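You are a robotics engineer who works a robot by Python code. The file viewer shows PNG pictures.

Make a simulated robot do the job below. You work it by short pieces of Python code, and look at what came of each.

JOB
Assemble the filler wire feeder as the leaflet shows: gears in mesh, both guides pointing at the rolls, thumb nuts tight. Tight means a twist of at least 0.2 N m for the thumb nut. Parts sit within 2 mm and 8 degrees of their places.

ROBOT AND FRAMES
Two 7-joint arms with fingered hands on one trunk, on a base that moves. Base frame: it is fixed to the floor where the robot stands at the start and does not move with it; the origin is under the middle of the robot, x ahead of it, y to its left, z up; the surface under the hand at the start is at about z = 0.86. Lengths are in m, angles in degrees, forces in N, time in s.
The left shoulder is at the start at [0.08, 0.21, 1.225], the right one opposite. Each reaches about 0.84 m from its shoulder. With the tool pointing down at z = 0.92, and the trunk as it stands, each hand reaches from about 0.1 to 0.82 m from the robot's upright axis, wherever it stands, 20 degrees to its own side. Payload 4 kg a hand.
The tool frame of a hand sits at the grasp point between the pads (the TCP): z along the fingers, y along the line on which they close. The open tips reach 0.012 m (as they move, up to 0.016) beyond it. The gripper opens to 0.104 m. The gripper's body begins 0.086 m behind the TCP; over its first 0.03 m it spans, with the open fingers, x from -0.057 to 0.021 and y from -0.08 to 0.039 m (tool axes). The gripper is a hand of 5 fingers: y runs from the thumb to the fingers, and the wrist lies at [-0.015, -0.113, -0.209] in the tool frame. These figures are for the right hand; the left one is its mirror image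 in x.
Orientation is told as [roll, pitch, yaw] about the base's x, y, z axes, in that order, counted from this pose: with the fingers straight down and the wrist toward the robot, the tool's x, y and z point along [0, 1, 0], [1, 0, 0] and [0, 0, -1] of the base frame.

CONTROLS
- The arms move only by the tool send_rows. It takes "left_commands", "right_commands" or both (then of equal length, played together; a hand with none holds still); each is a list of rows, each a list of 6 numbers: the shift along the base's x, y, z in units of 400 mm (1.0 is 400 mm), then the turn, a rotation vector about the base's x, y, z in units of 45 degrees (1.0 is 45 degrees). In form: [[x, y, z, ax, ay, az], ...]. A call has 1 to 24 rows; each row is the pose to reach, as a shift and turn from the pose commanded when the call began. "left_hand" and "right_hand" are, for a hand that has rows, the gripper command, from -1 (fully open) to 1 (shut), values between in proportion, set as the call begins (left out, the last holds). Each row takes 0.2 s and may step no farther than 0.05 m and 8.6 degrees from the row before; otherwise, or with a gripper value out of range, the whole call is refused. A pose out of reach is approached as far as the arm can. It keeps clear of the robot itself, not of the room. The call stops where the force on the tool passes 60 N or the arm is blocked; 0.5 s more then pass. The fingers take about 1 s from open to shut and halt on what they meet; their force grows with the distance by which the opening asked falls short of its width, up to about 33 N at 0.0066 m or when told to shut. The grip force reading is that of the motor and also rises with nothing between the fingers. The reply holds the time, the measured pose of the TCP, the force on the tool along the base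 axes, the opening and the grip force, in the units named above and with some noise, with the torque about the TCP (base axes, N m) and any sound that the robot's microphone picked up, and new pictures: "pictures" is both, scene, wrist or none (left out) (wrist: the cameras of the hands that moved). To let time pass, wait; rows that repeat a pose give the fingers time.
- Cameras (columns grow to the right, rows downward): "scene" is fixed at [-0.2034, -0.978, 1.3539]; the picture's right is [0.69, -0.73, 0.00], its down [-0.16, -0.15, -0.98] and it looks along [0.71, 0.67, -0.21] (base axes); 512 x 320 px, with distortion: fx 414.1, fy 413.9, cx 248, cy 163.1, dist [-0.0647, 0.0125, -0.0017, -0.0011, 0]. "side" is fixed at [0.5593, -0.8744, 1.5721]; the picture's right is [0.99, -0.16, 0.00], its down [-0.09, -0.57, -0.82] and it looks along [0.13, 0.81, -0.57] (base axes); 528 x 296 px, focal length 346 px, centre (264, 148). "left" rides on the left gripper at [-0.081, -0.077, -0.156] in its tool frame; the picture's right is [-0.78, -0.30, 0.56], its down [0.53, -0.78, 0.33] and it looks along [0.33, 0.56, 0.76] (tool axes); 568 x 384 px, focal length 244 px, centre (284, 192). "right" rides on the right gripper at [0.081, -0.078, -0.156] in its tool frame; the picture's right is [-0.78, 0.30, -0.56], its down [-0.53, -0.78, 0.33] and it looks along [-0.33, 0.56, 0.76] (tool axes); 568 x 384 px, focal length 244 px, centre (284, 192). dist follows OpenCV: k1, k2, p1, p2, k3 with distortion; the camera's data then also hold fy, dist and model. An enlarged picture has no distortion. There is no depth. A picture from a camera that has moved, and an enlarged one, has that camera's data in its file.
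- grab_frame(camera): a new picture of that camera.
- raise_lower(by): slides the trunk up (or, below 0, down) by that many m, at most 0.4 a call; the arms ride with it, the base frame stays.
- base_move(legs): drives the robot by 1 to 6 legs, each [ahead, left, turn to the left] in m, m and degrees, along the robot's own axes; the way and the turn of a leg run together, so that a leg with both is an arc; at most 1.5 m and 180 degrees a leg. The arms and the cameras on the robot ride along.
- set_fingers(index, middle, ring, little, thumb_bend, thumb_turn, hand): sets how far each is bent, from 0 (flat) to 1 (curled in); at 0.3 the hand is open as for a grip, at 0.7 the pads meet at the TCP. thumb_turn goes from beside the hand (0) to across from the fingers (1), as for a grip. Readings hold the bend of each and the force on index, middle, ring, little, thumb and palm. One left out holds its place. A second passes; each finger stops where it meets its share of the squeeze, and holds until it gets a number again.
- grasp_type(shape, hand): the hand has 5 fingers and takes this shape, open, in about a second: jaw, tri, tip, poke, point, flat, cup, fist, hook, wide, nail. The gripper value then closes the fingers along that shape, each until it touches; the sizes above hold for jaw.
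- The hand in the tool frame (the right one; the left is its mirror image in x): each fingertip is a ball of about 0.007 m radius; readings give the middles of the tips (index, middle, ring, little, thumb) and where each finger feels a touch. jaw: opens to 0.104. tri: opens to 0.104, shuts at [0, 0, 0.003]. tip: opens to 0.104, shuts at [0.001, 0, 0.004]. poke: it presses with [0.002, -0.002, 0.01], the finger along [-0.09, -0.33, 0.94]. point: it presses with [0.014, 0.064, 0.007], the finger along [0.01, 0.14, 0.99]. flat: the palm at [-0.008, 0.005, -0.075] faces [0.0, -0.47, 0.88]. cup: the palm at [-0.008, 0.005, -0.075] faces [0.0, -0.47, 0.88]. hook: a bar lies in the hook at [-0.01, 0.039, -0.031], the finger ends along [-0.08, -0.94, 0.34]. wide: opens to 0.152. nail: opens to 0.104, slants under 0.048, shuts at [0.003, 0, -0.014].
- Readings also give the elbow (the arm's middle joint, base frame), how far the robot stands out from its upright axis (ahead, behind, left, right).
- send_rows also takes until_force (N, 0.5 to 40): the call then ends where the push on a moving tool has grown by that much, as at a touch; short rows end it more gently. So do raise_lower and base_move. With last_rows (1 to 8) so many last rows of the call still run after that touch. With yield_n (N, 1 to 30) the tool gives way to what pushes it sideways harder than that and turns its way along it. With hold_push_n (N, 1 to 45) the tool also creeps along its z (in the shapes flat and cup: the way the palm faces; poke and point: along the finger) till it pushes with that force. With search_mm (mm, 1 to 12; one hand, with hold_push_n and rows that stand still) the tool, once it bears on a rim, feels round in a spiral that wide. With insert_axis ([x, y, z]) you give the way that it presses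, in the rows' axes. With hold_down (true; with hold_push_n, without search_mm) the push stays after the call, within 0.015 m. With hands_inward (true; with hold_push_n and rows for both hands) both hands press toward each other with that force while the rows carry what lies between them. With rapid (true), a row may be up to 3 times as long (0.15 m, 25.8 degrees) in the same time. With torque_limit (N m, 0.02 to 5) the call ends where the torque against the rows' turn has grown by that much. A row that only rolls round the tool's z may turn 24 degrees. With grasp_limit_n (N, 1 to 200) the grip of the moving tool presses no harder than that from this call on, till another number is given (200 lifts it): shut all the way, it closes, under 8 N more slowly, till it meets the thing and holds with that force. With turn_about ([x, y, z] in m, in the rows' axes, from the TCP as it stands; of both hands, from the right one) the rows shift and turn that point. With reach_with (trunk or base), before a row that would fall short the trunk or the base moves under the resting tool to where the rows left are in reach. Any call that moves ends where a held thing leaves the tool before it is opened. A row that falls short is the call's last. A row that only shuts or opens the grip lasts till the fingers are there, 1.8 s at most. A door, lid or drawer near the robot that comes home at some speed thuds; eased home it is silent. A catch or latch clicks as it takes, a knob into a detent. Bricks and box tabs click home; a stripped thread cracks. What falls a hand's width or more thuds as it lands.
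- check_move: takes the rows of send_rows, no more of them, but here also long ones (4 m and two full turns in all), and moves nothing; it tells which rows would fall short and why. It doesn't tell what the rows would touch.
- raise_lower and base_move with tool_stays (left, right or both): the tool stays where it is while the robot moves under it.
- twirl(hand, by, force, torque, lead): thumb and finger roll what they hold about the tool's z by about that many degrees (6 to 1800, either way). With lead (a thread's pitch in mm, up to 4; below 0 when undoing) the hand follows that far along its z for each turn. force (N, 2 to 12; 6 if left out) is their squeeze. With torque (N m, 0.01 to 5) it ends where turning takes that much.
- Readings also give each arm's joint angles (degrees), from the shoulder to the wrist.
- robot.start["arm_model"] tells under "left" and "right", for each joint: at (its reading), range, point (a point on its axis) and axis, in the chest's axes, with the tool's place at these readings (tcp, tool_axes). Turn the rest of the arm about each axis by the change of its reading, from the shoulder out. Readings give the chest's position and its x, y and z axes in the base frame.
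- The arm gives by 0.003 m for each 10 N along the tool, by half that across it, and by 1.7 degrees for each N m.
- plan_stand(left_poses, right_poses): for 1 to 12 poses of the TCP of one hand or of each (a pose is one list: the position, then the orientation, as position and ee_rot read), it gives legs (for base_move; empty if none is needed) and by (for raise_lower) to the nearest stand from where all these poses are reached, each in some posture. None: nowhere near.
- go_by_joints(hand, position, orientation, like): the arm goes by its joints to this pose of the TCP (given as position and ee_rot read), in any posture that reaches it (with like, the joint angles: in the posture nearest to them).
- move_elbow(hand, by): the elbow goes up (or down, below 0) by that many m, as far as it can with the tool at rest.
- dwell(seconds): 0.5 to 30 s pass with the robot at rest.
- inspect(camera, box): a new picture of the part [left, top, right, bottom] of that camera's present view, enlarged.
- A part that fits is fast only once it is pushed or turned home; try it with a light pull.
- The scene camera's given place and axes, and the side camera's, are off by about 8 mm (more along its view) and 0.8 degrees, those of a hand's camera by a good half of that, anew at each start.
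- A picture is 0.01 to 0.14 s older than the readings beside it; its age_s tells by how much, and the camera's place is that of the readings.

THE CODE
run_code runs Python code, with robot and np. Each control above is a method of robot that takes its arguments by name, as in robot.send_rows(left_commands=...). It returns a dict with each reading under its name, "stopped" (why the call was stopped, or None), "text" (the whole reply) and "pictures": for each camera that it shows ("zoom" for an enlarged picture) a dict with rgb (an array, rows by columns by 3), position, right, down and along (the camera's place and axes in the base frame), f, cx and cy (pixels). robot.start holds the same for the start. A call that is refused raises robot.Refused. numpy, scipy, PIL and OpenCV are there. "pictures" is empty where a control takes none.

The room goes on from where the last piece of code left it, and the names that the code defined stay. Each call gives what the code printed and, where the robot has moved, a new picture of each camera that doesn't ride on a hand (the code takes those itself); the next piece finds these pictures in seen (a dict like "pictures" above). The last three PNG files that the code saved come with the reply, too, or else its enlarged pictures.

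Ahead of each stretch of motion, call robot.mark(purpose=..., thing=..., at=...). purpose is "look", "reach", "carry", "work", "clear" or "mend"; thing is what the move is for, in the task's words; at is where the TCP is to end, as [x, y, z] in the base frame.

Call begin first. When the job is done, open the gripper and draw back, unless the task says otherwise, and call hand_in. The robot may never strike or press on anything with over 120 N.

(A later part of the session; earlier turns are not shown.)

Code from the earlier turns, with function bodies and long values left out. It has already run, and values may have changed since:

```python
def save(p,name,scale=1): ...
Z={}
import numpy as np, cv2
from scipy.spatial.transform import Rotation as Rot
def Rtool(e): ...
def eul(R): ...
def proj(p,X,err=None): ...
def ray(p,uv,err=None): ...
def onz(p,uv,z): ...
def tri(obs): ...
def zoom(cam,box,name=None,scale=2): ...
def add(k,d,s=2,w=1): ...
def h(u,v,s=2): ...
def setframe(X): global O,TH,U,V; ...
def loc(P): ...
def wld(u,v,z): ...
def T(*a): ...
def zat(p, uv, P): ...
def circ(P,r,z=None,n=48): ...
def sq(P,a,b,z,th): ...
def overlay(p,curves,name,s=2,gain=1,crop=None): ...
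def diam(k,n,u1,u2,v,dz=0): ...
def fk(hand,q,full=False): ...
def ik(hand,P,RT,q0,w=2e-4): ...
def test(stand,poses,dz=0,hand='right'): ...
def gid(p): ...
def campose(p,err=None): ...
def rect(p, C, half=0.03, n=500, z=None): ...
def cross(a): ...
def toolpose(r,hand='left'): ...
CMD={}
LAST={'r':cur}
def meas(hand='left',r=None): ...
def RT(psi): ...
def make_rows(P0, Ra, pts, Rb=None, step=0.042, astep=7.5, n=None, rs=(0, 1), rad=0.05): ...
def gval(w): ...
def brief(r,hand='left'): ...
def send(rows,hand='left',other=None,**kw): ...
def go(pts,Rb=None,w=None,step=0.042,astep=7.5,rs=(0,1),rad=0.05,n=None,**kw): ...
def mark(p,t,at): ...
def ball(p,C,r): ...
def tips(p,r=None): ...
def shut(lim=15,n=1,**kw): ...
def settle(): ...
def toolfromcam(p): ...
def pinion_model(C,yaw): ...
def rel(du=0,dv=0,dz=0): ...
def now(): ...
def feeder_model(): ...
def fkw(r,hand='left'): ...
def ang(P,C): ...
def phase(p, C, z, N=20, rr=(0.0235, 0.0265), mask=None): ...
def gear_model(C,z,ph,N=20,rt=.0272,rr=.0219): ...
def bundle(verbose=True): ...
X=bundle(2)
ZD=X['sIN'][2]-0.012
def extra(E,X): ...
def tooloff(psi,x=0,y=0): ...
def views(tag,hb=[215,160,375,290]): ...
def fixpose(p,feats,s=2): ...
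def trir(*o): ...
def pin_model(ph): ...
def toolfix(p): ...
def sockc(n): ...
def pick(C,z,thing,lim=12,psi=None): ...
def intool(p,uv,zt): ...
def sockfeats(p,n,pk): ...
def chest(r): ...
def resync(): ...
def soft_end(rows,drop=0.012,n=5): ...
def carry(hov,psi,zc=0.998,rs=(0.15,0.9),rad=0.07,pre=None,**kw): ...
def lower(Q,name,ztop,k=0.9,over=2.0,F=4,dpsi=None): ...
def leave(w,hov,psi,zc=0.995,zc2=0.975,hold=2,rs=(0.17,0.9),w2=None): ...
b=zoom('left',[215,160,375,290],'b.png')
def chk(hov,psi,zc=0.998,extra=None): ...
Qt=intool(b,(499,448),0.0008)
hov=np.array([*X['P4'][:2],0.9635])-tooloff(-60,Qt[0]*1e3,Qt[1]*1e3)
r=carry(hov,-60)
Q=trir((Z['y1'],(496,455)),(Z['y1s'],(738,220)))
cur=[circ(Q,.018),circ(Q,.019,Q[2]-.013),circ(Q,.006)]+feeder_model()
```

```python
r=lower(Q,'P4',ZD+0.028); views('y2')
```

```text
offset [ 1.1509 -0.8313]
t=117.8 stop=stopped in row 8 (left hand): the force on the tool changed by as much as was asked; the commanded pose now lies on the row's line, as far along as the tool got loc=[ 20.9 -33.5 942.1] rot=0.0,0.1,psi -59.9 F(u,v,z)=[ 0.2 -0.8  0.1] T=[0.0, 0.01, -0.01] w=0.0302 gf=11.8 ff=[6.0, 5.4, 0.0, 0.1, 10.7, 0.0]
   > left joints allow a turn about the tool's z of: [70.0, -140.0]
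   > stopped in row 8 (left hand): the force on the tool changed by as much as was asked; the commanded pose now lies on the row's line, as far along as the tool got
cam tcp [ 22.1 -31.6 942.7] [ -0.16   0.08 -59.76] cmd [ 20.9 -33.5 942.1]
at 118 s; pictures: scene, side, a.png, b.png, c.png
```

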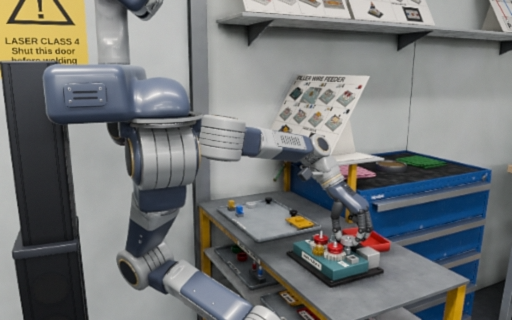

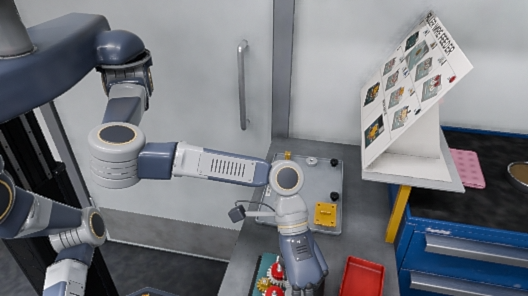

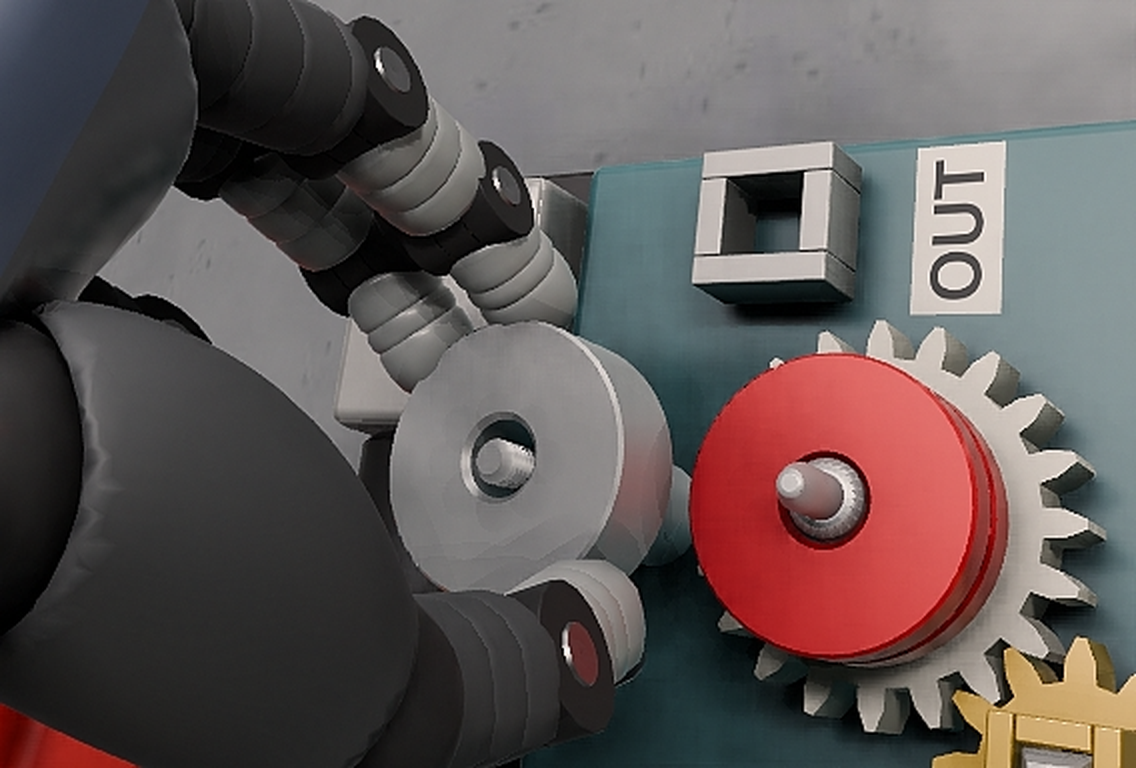

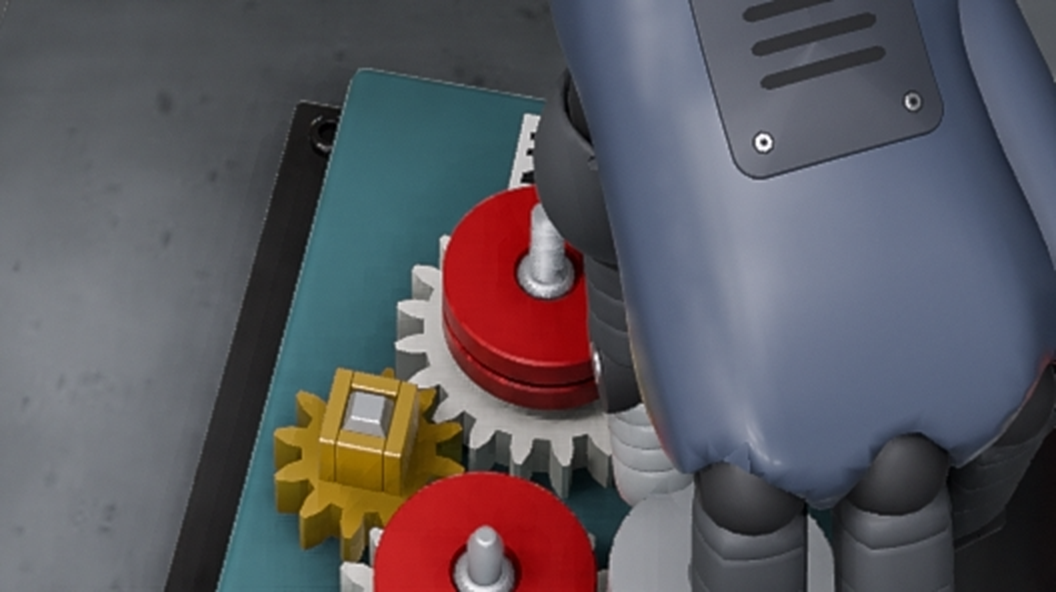

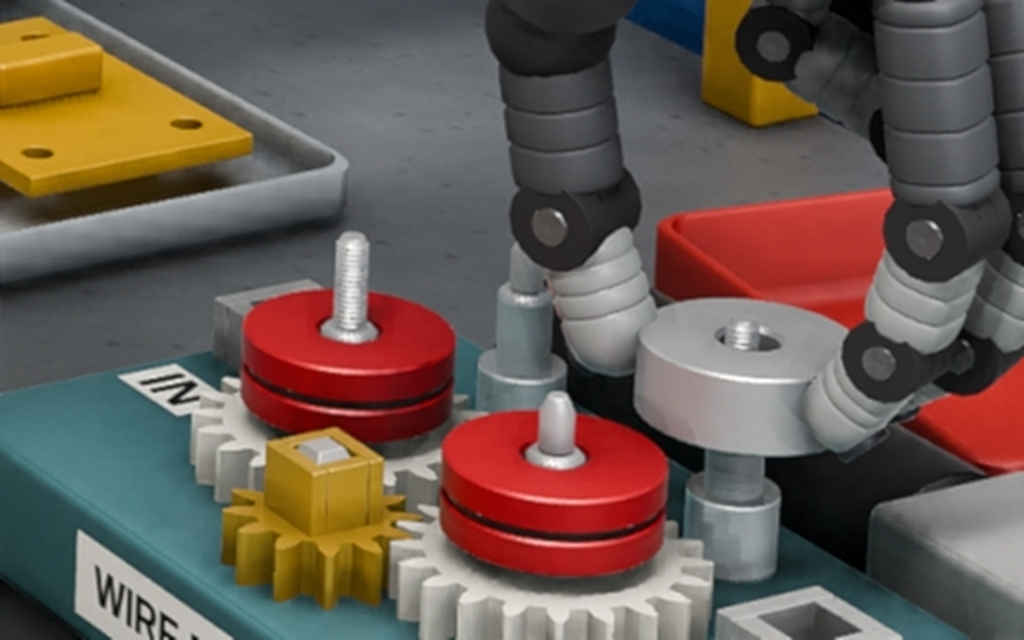

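```python
fixpose(Z['y2'],[('P3',(789,484)),('P4',(491,459))]+sockfeats(Z['y2'],'sOUT',[(705,153),(832,142),(824,278),(693,285)]))
Q=trir((Z['y2'],(499,456)),(Z['y2s'],(749,337)))
d=(loc(X['P4'])-loc(Q))*1000; print(d)
dz=(ZD+0.028-Q[2])*1000-2.5
r=go([rel(d[0],d[1],0),rel(d[0],d[1],dz)],step=0.003,rad=0.0005,until_force=5); now(); views('y3')
```

```text
pose fix [-2.6 -1.1  0.9] [-0.01  0.05  0.06] res [ 0.2 -0.9 -0.2 -0.5 -1.1 -0.3  1.7 -0.9  1.   1.9 -1.5  0.7]
tri [ 20.7 -30.9 941.4] [array([0.4, 0.2]), array([ 0.3, -0.2])]
[-1.2756  0.8775  3.8545]
t=120.3 stop=stopped in row 9 (left hand): the force on the tool changed by as much as was asked; the commanded pose now lies on the row's line, as far along as the tool got loc=[ 19.1 -31.  927.3] rot=0.1,0.1,psi -59.9 F(u,v,z)=[ 2.6 -0.9  0.7] T=[-0.04, 0.0, -0.02] w=0.0299 gf=12.2 ff=[6.0, 7.0, 0.0, 0.1, 10.0, 0.0]
   > left joints allow a turn about the tool's z of: [70.0, -140.0]
   > stopped in row 9 (left hand): the force on the tool changed by as much as was asked; the commanded pose now lies on the row's line, as far along as the tool got
cam tcp [ 18.1 -31.  928. ] [ -0.17   0.05 -59.91] cmd [ 19.1 -31.  927.3]
at 120 s; pictures: scene, side, a.png, b.png, c.png
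```

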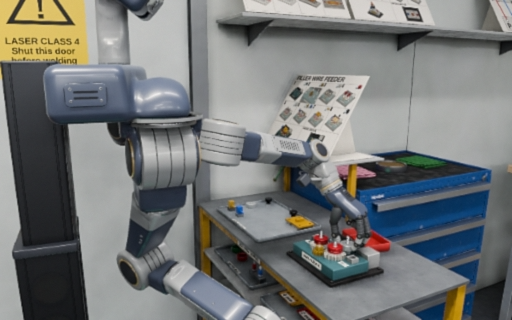

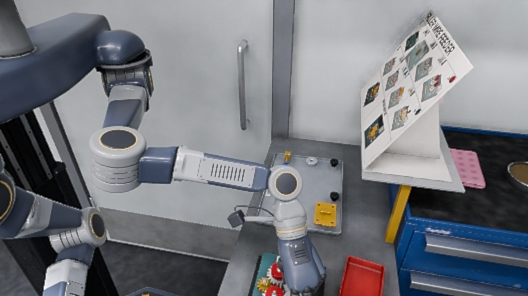

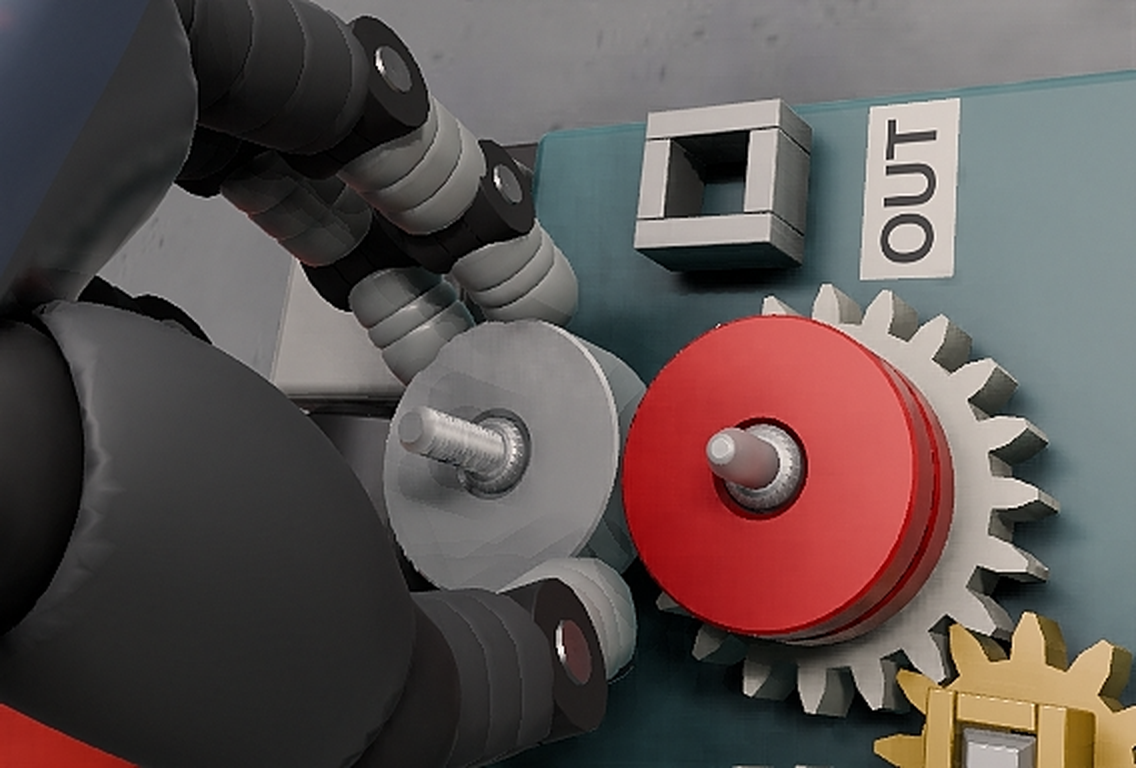

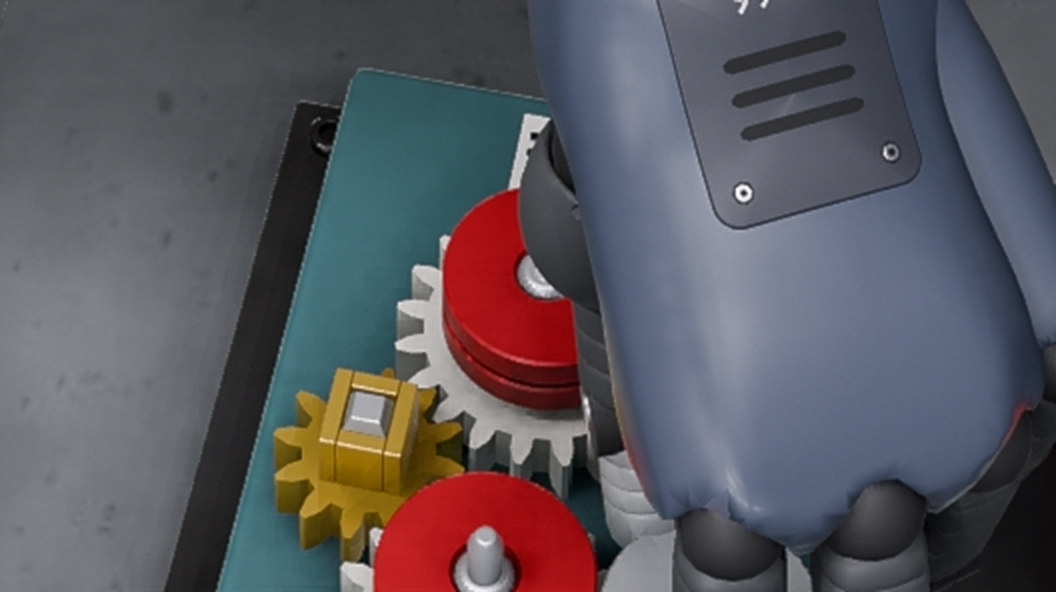

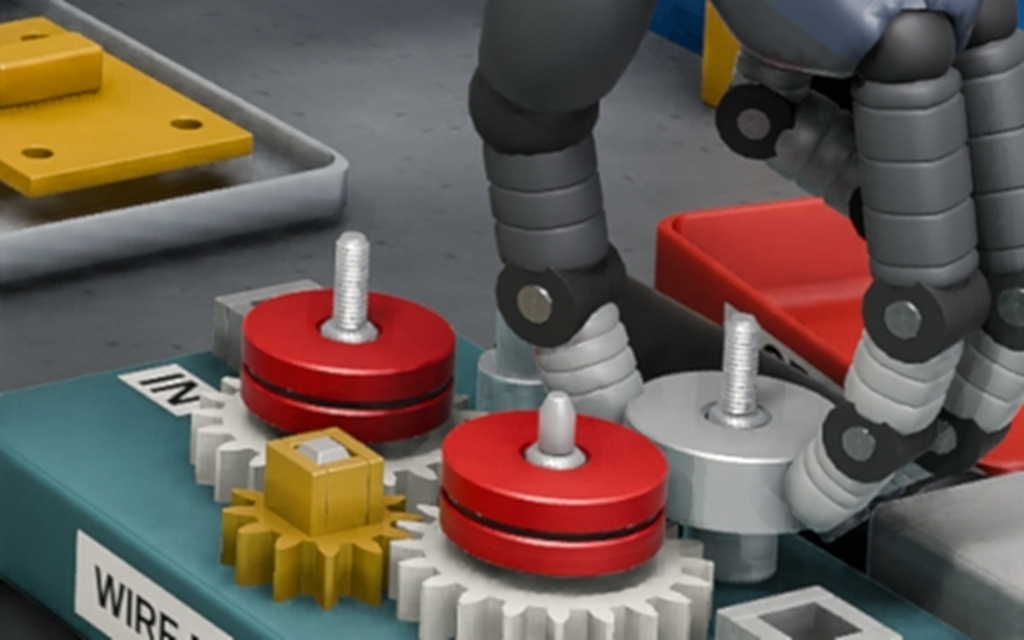

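```python
resync()
hov=np.array([*X['greyB'][:2],0.897])
chk(hov,0,0.985)
mark('reach','grey roll',hov)
r=leave(0.049,hov,0); Pn,Rn=now(); print(r['left_fingertips'],r['left_joint angles'],loc(r['left_elbow'])); chest(r)
b=zoom('left',[215,160,375,290]); overlay(b,tips(b)+[X['greyB']],'a.png')
zoom('scene',[297,222,367,265],'c.png');
```

```text
18 every row is in reach
t=126.7 stop=None loc=[  7.3 499.4 895.7] rot=-0.3,0.1,psi -0.2 F(u,v,z)=[-0.4  0.6 -0.2] T=[0.01, 0.02, -0.01] w=0.0489 gf=0.1 ff=[0.0, 0.0, 0.1, 0.1, 0.0, 0.0]
   > left joints allow a turn about the tool's z of: [90.0, -60.0]
cam tcp [  6.5 499.6 896.1] [-0.37  0.12 -0.15] cmd [  7.9 499.8 897. ]
[[-0.0089, 0.0307, 0.004], [0.009, 0.0322, 0.0038], [0.025, -0.007, -0.0545], [0.0358, -0.0079, -0.062], [0.0002, -0.0335, 0.0031]] [-0.1, 81.2, 103.5, 80.5, -44.8, -71.8, -89.9] [-0.1479  0.2265  1.1799]
chest [-533.2   62.8 1221.6] lean u,v mrad 2.2 0.4
at 127 s; pictures: scene, side, a.png, c.png
```

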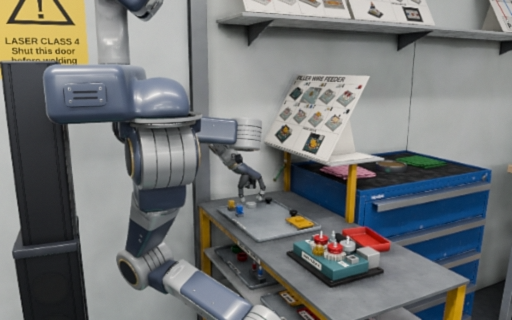

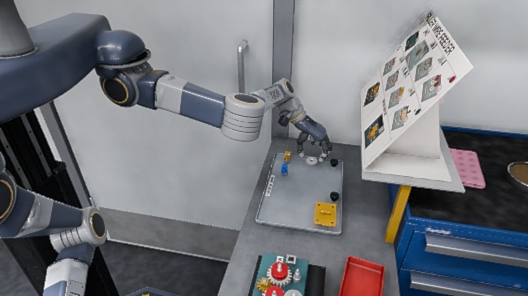

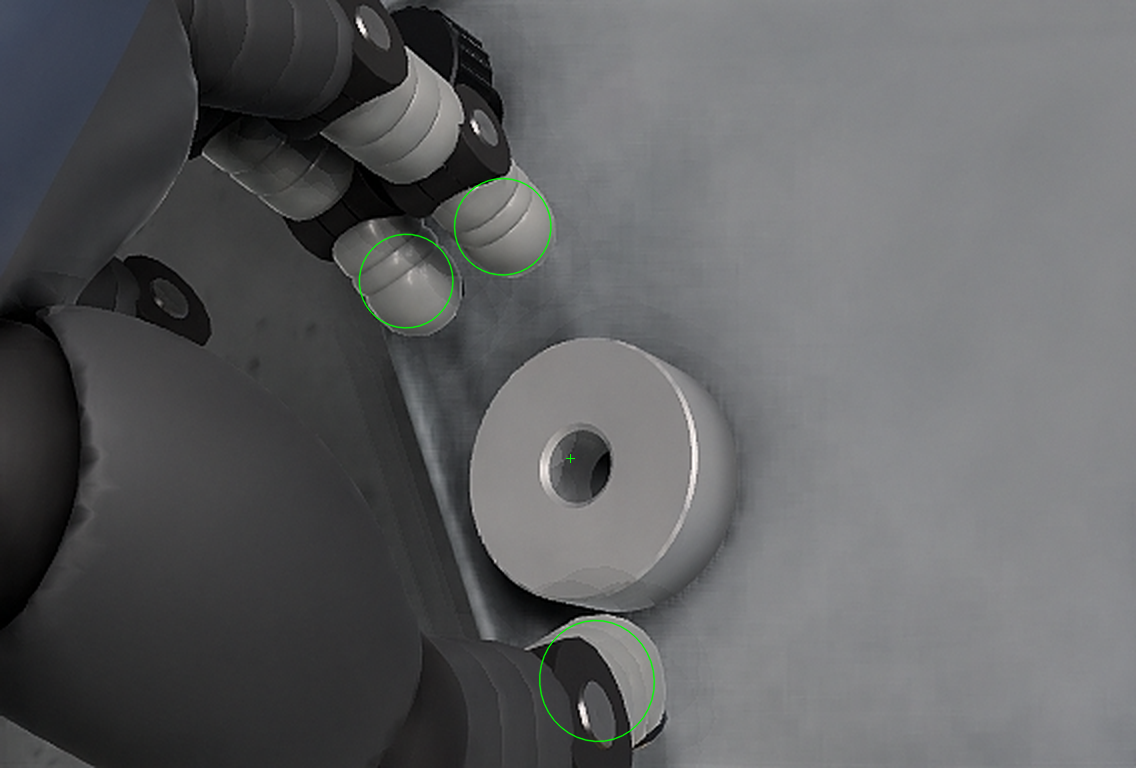

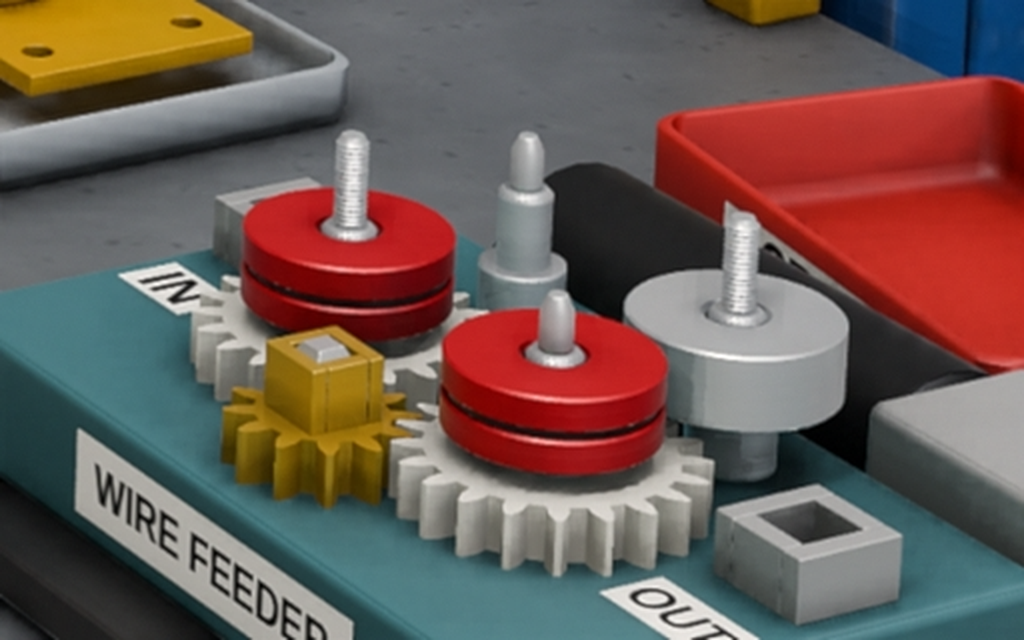

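```python
Pn,Rn=pick(X['greyB']-0.0005*V,0.8780,'grey roll')
b=zoom('left',[215,160,375,290],'b.png')
chk(np.array([*X['P2'][:2],0.927]),55)
```

```text
t=128.2 stop=None loc=[  8.2 499.5 877.3] rot=-0.3,0.1,psi -0.2 F(u,v,z)=[ 0.4 -0.5 -0.1] T=[0.02, 0.01, -0.04] w=0.0489 gf=0.0 ff=[0.0, 0.1, 0.0, 0.0, 0.0, 0.1]
   > left joints allow a turn about the tool's z of: [90.0, -50.0]
t=129.9 stop=None loc=[  8.4 499.4 877.4] rot=-0.3,0.1,psi -0.1 F(u,v,z)=[-0.5 -0.5  0.2] T=[0.0, -0.02, 0.03] w=0.0293 gf=12.0 ff=[5.1, 5.9, 0.0, 0.0, 11.2, 0.0]
   > left joints allow a turn about the tool's z of: [90.0, -50.0]
[[-0.0091, 0.0189, 0.0041], [0.0083, 0.0209, 0.0033], [0.0256, -0.0068, -0.0609], [0.0357, -0.0078, -0.066], [0.0, -0.0253, 0.0036]] [[-0.0073, 0.0147, 0.0038], [0.0087, 0.0161, 0.0044], None, None, [-0.0002, -0.019, 0.0034]]
cam tcp [  8.6 497.7 878.5] [-0.29  0.   -0.09] cmd [  7.9 499.3 878. ]
18 every row is in reach
at 130 s; pictures: scene, side, b.png
```

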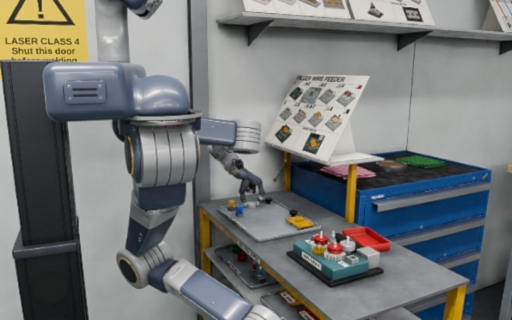

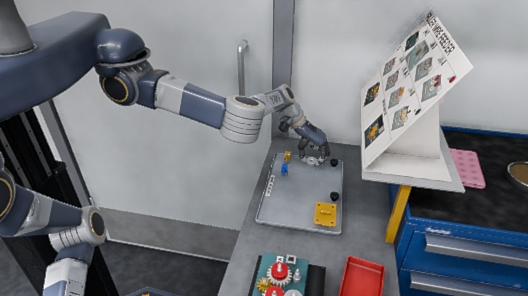

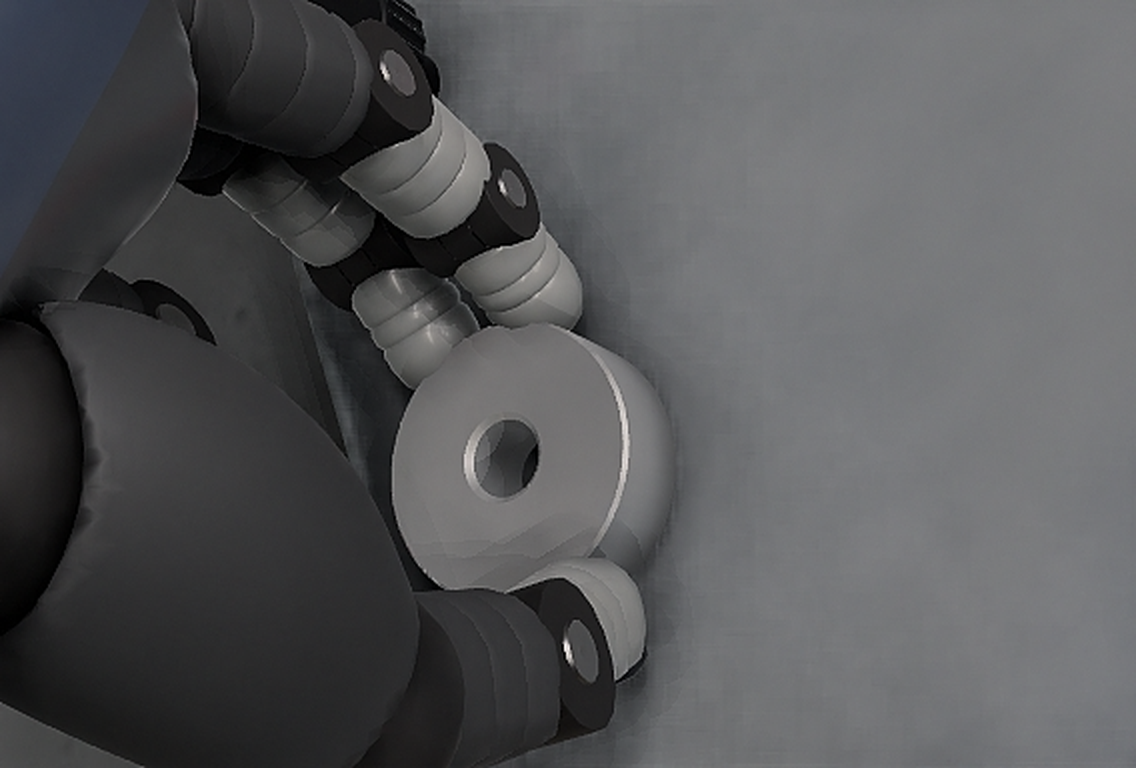

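```python
Qt=intool(b,(502,458),0.001); print(Qt*1000)
hov=np.array([*X['P2'][:2],0.9575])-tooloff(55,Qt[0]*1e3,Qt[1]*1e3)
mark('carry','grey roll',[*hov[:2],ZD+0.028])
r=carry(hov,55,zc=0.993); Pn,Rn=now(); print(r['left_fingertips'],r['left_joint angles']); chest(r)
views('y4')
```

```text
[ 1.29   -1.8028  1.    ]
t=135.5 stop=None loc=[ 20.6  32.7 957.5] rot=-0.2,0.1,psi 54.7 F(u,v,z)=[ 1.2  0.5 -0.1] T=[0.01, 0.0, -0.03] w=0.0286 gf=12.4 ff=[5.1, 5.7, 0.0, 0.0, 10.9, 0.1]
   > left joints allow a turn about the tool's z of: [200.0, -50.0]
cam tcp [ 20.1  31.4 958.4] [ 0.01  0.08 54.87] cmd [ 21.7  30.6 957.5]
[[-0.0091, 0.0189, 0.0041], [0.0091, 0.0209, 0.0035], [0.0251, -0.0047, -0.0667], [0.037, -0.0061, -0.0697], [-0.001, -0.0251, 0.0029]] [-65.7, 79.9, 85.0, 59.6, -113.2, -74.6, 70.2]
chest [-533.3   62.  1222.4] lean u,v mrad 1.9 -1.1
at 136 s; pictures: scene, side, a.png, b.png, c.png
```

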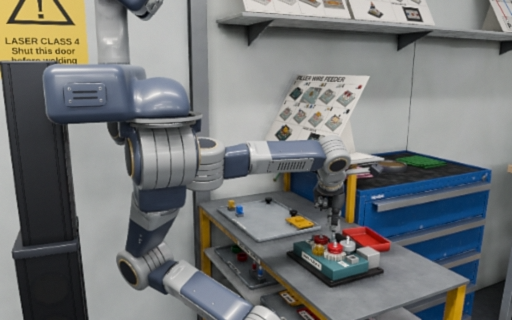

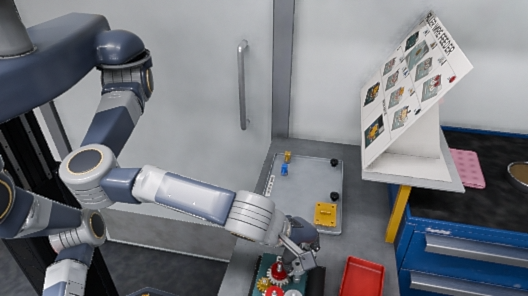

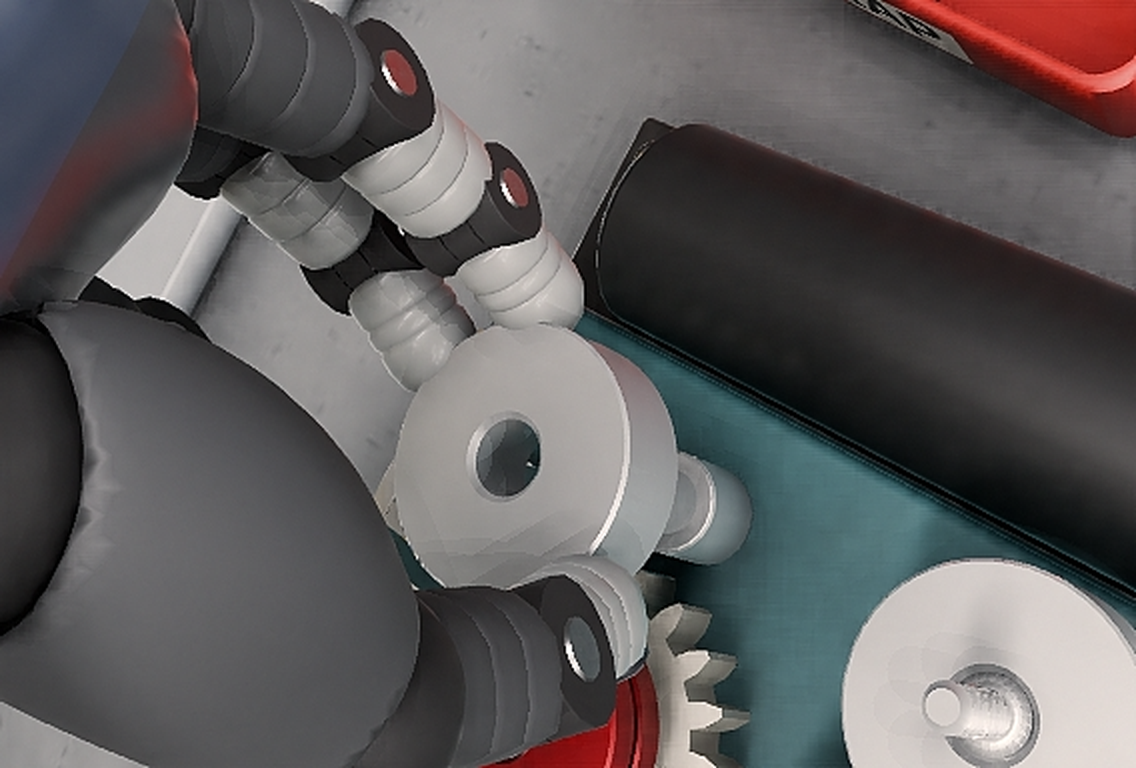

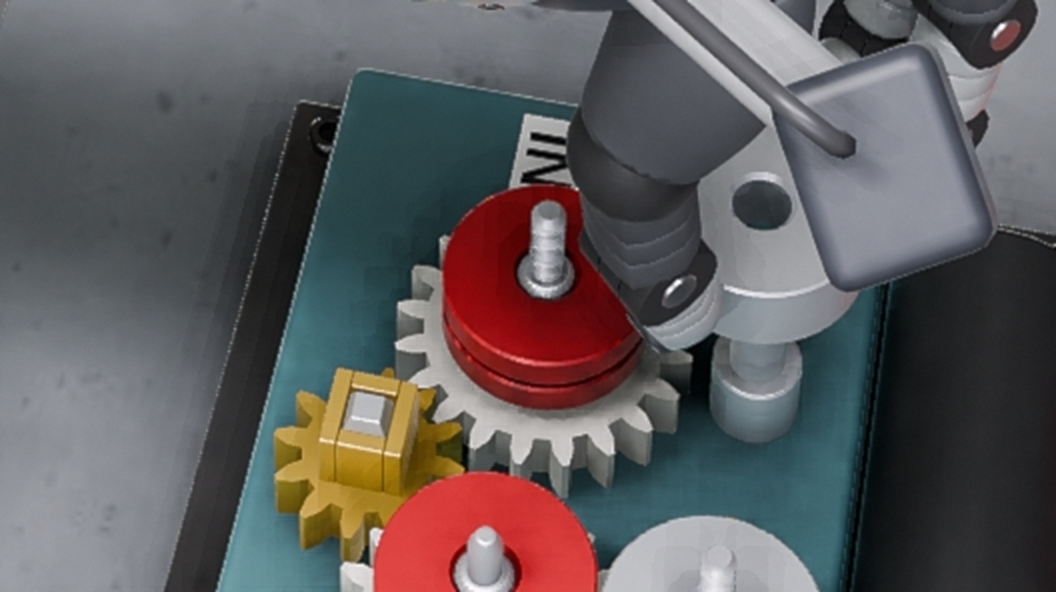

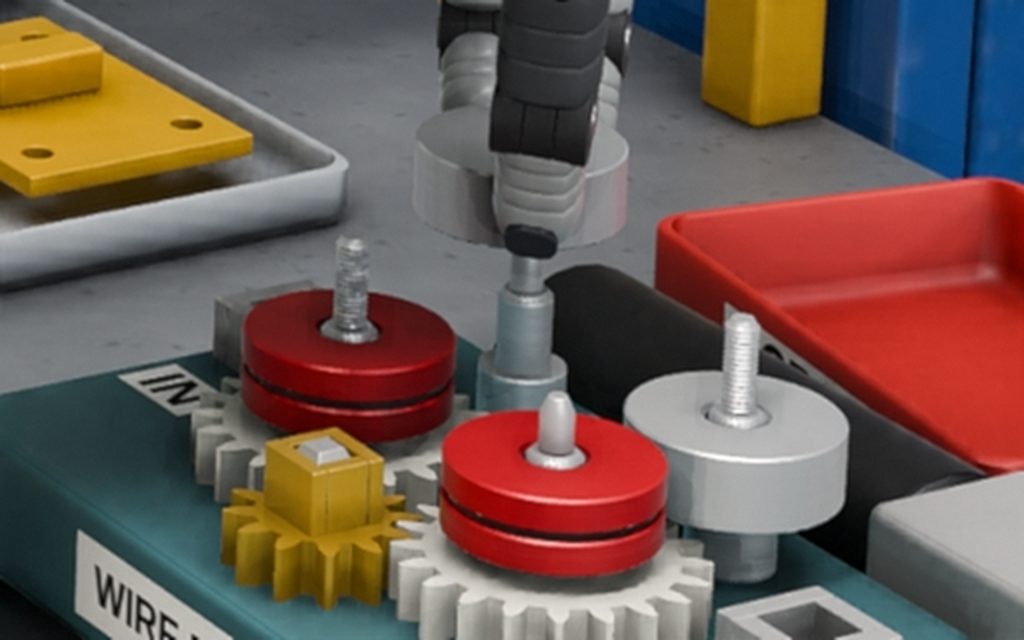

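```python
Q=trir((Z['y4d'],(762,201)),(Z['y4s'],(522,141)))
r=lower(Q,'P2',ZD+0.028,k=0.45); views('y5')
```

```text
tri [ 18.2  31.1 956.2] [array([0.2, 0.5]), array([-0.4, -0.3])]
offset [ 1.4235 -1.1975]
t=138.2 stop=stopped in row 9 (left hand): the force on the tool changed by as much as was asked; the commanded pose now lies on the row's line, as far along as the tool got loc=[ 23.3  30.1 928.6] rot=-0.3,-0.1,psi 54.8 F(u,v,z)=[ 0.6  1.  -0.5] T=[0.01, 0.0, -0.02] w=0.0285 gf=12.2 ff=[5.1, 6.1, 0.0, 0.1, 11.0, 0.1]
   > left joints allow a turn about the tool's z of: [200.0, -50.0]
   > stopped in row 9 (left hand): the force on the tool changed by as much as was asked; the commanded pose now lies on the row's line, as far along as the tool got
cam tcp [ 22.3  30.7 929.6] [-0.38 -0.09 54.91] cmd [ 23.3  30.1 928.6]
at 138 s; pictures: scene, side, a.png, b.png, c.png
```

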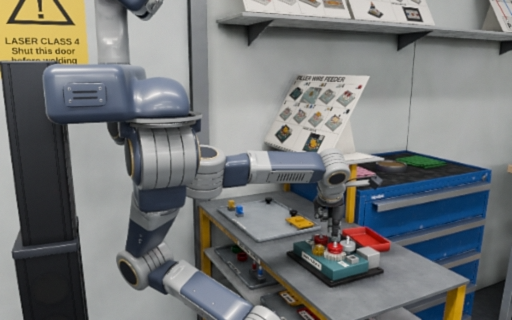

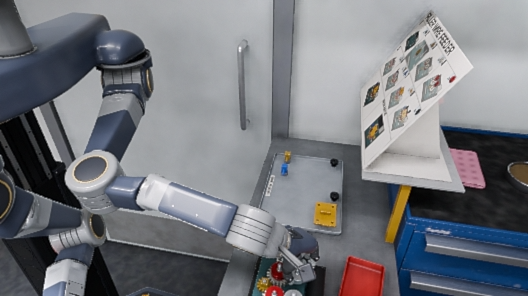

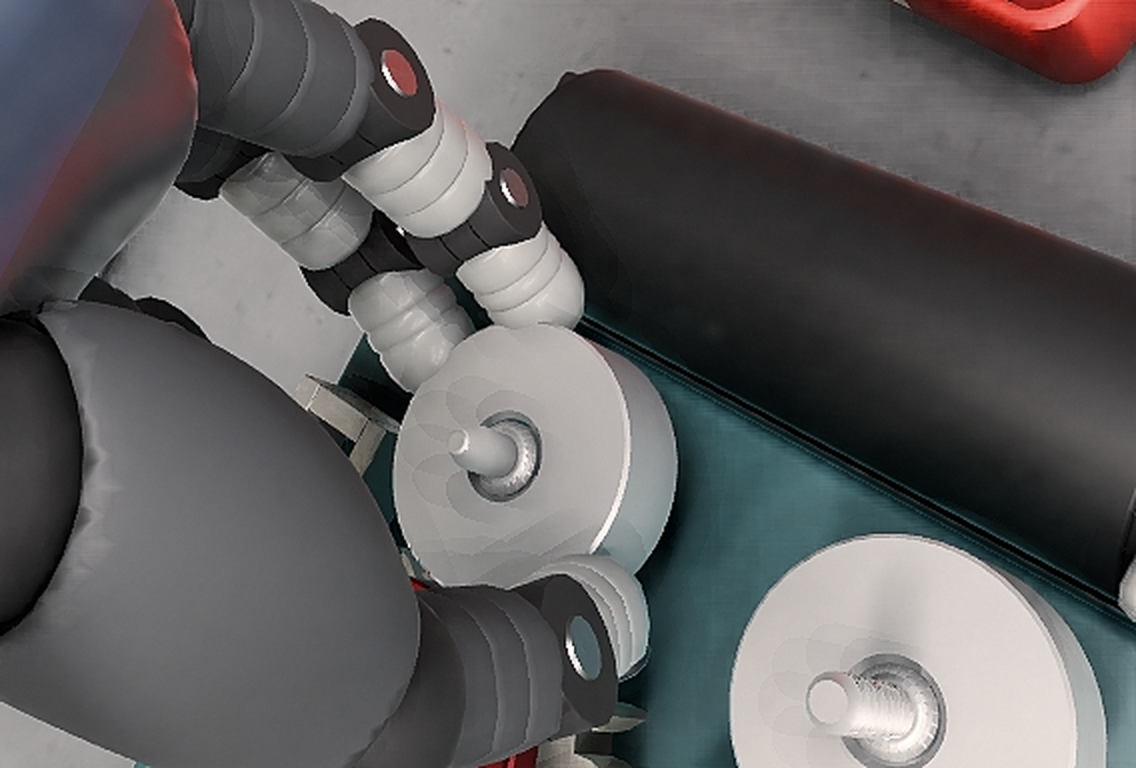

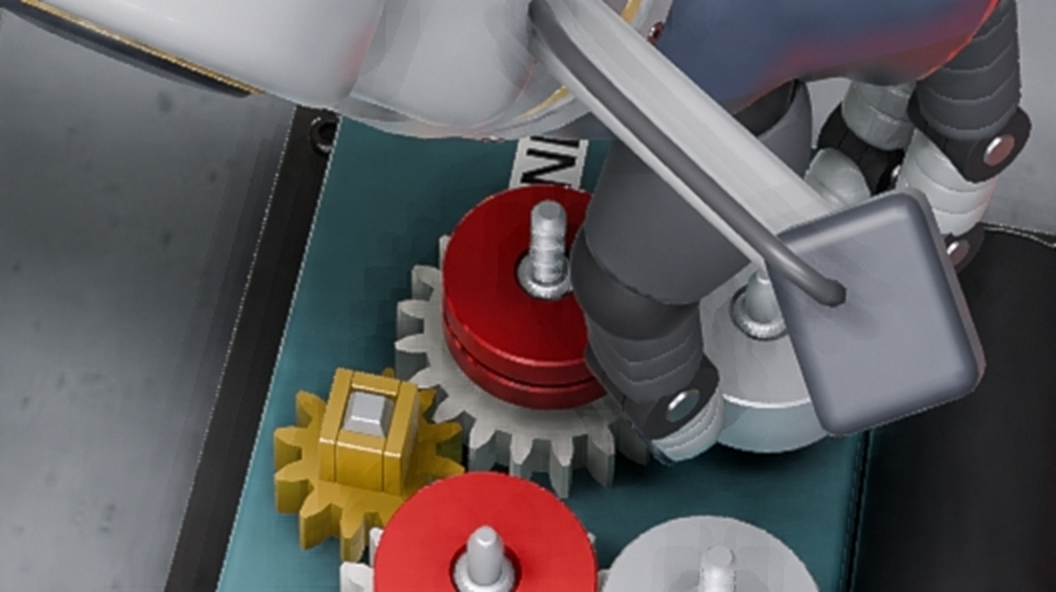

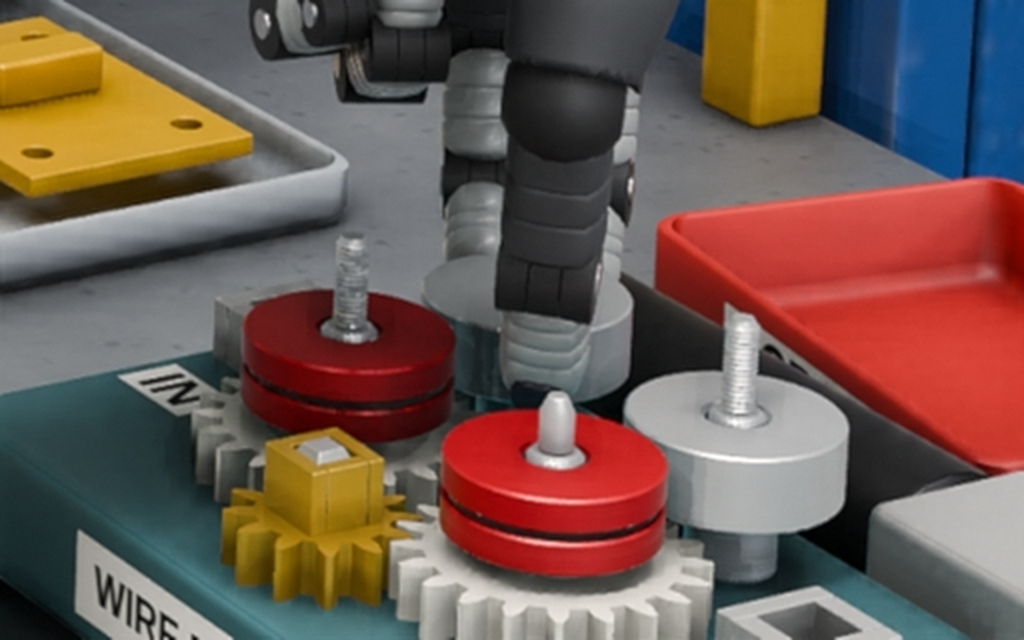

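```python
resync()
yt=T(('sd1',214,96),('sc1',94,145),('r_tray0',294,94)); bt=T(('sd1',177,244),('sc1',177,202),('r_tray0',413,238)); print(loc(yt)*1000,loc(bt)*1000)
P=CMD['left'][0]; mid=wld(-0.005,0.13,0.995)
mark('clear','grey roll',mid)
rows=[[0.]*6]*2+make_rows(*CMD['left'],[[P[0],P[1],0.995],mid],RT(30),rs=(0.35,1),rad=0.05)
r=send(rows,left_hand=gval(0.048))
hov=np.array([*bt[:2],0.922])
mark('reach','blue guide',hov)
r=robot.grasp_type(shape='tip',hand='left'); LAST['r']=r
up=hov+[0,0,0.01]
rows=soft_end(make_rows(*CMD['left'],[[hov[0],hov[1],0.985],up],RT(0),rs=(0,0.8),rad=0.06),0.01,4)
r=send(rows,left_hand=gval(0.032)); Pn,Rn=now(); print(r['left_fingertips'],r['left_joint angles'],loc(r['left_elbow']))
def guide_model(C,yaw=0): 
    n=Rot.from_euler('z',TH+yaw,degrees=True).apply([0,-1,0]); N=C+[0,0,-.0155]
    return [sq(C,.018,.018,C[2],TH+yaw),sq(C,.018,.018,C[2]-.024,TH+yaw),np.array([N+.009*n,N+.029*n])]
b=zoom('left',[245,185,375,273]); overlay(b,tips(b)+guide_model(bt),'a.png')
zoom('scene',[297,222,367,265],'c.png');
```

```text
[-72.2528 494.9427 899.262 ] [-71.8504 426.8544 899.1917]
t=141.3 stop=None loc=[ -5.5 130.5 993.4] rot=0.0,-0.1,psi 30.2 F(u,v,z)=[0.5 0.8 0.8] T=[0.03, 0.0, -0.03] w=0.0478 gf=0.1 ff=[0.0, 0.0, 0.1, 0.0, 0.0, 0.1]
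   > left joints allow a turn about the tool's z of: [10.0, -130.0]
t=146.2 stop=None loc=[-74.  427.4 920.7] rot=0.0,0.2,psi 0.1 F(u,v,z)=[0.2 0.2 0.2] T=[0.0, -0.01, 0.0] w=0.0342 gf=0.1 ff=[0.0, 0.1, 0.0, 0.0, 0.0, 0.1]
   > left joints allow a turn about the tool's z of: [110.0, -60.0]
cam tcp [-74.1 427.3 919.5] [-0.12  0.07  0.13] cmd [-71.9 426.9 922. ]
[[-0.0001, 0.0222, 0.0041], [0.0089, -0.0038, -0.0453], [0.0252, -0.0067, -0.0548], [0.0356, -0.0076, -0.0618], [0.0001, -0.0242, 0.0027]] [-16.2, 81.7, 104.5, 107.8, -40.0, -81.2, -96.5] [-0.168   0.1486  1.1843]
at 146 s; pictures: scene, side, a.png, c.png
```

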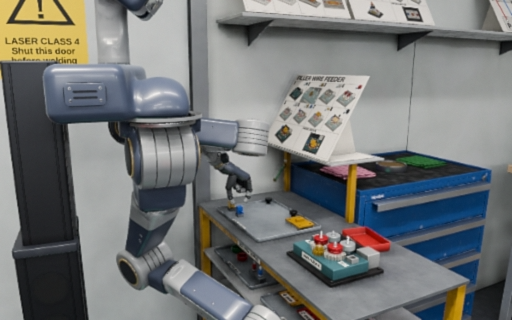

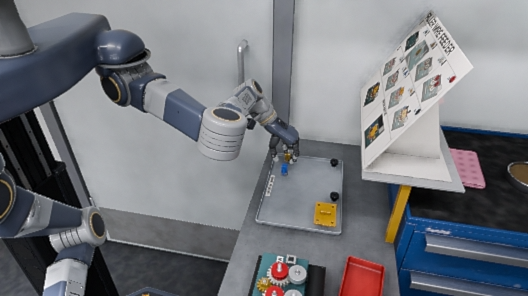

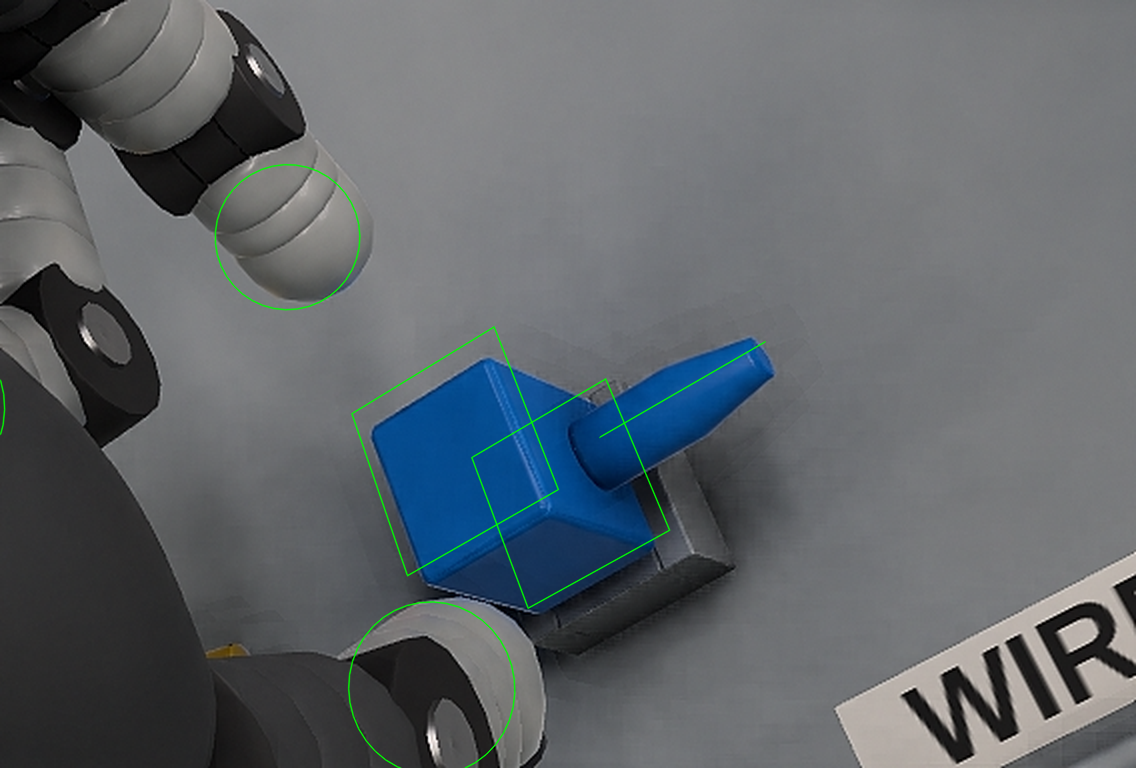

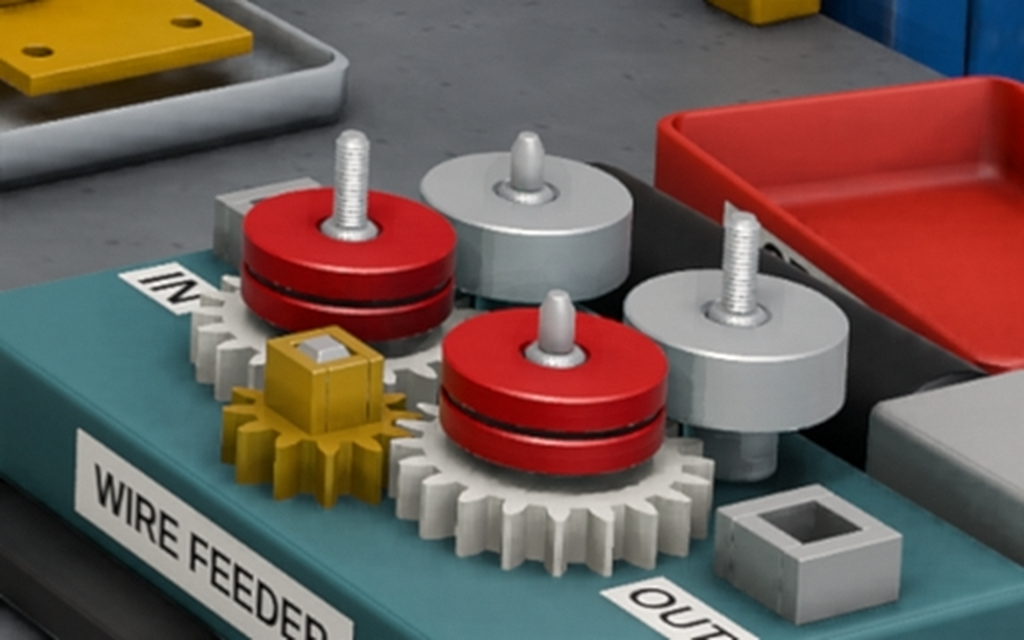

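```python
def guide_model(C,yaw=0): 
    n=Rot.from_euler('z',TH+yaw,degrees=True).apply([0,-1,0]); N=C+[0,0,-.0155]
    return [sq(C,.0165,.0165,C[2],TH+yaw),sq(C,.0165,.0165,C[2]-.024,TH+yaw),np.array([N+.008*n,N+.029*n])]
cs=np.array([loc(onz(b,h(*a_),bt[2])) for a_ in [(371,432),(489,357),(549,507),(426,586)]]); print(cs*1000,cs.mean(0)*1000,[np.round(np.degrees(np.arctan2(*(cs[(i+1)%4]-cs[i])[[1,0]])),1) for i in range(4)])
Pn,Rn=pick(bt,0.8955,'blue guide',lim=14)
Z['bg']=zoom('left',[245,185,375,273],'a.png'); Z['bgs']=zoom('scene',[215,185,285,228],'b.png')
```

```text
[[-65.7818 434.4576 899.1917]
 [-65.4347 419.5051 899.1917]
 [-81.9568 419.364  899.1917]
 [-82.7547 434.2959 899.1917]] [-73.982  426.9057 899.1917] [np.float64(-88.7), np.float64(-179.5), np.float64(93.1), np.float64(0.5)]
t=148.0 stop=None loc=[-72.8 426.6 895.5] rot=-0.2,0.1,psi 0.2 F(u,v,z)=[-0.1 -0.  -0.4] T=[-0.02, 0.02, 0.02] w=0.0342 gf=0.1 ff=[0.0, 0.0, 0.0, 0.1, 0.0, 0.1]
   > left joints allow a turn about the tool's z of: [110.0, -60.0]
t=149.7 stop=None loc=[-72.5 427.3 895.8] rot=-0.1,0.1,psi 0.0 F(u,v,z)=[0.7 0.4 0.3] T=[-0.02, -0.02, 0.04] w=0.0138 gf=13.7 ff=[12.7, 0.0, 0.0, 0.0, 12.2, 0.1]
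   > left joints allow a turn about the tool's z of: [110.0, -60.0]
[[0.0, 0.0129, 0.0041], [0.0076, -0.0026, -0.0525], [0.0249, -0.0077, -0.06], [0.0358, -0.0082, -0.0657], [0.0, -0.0137, 0.0031]] [[-0.0008, 0.0088, 0.0036], None, None, None, [0.0004, -0.009, 0.0018]]
cam tcp [-73.2 427.3 895.6] [-0.16  0.12  0.17] cmd [-71.9 426.9 895.5]
at 150 s; pictures: scene, side, a.png, b.png
```

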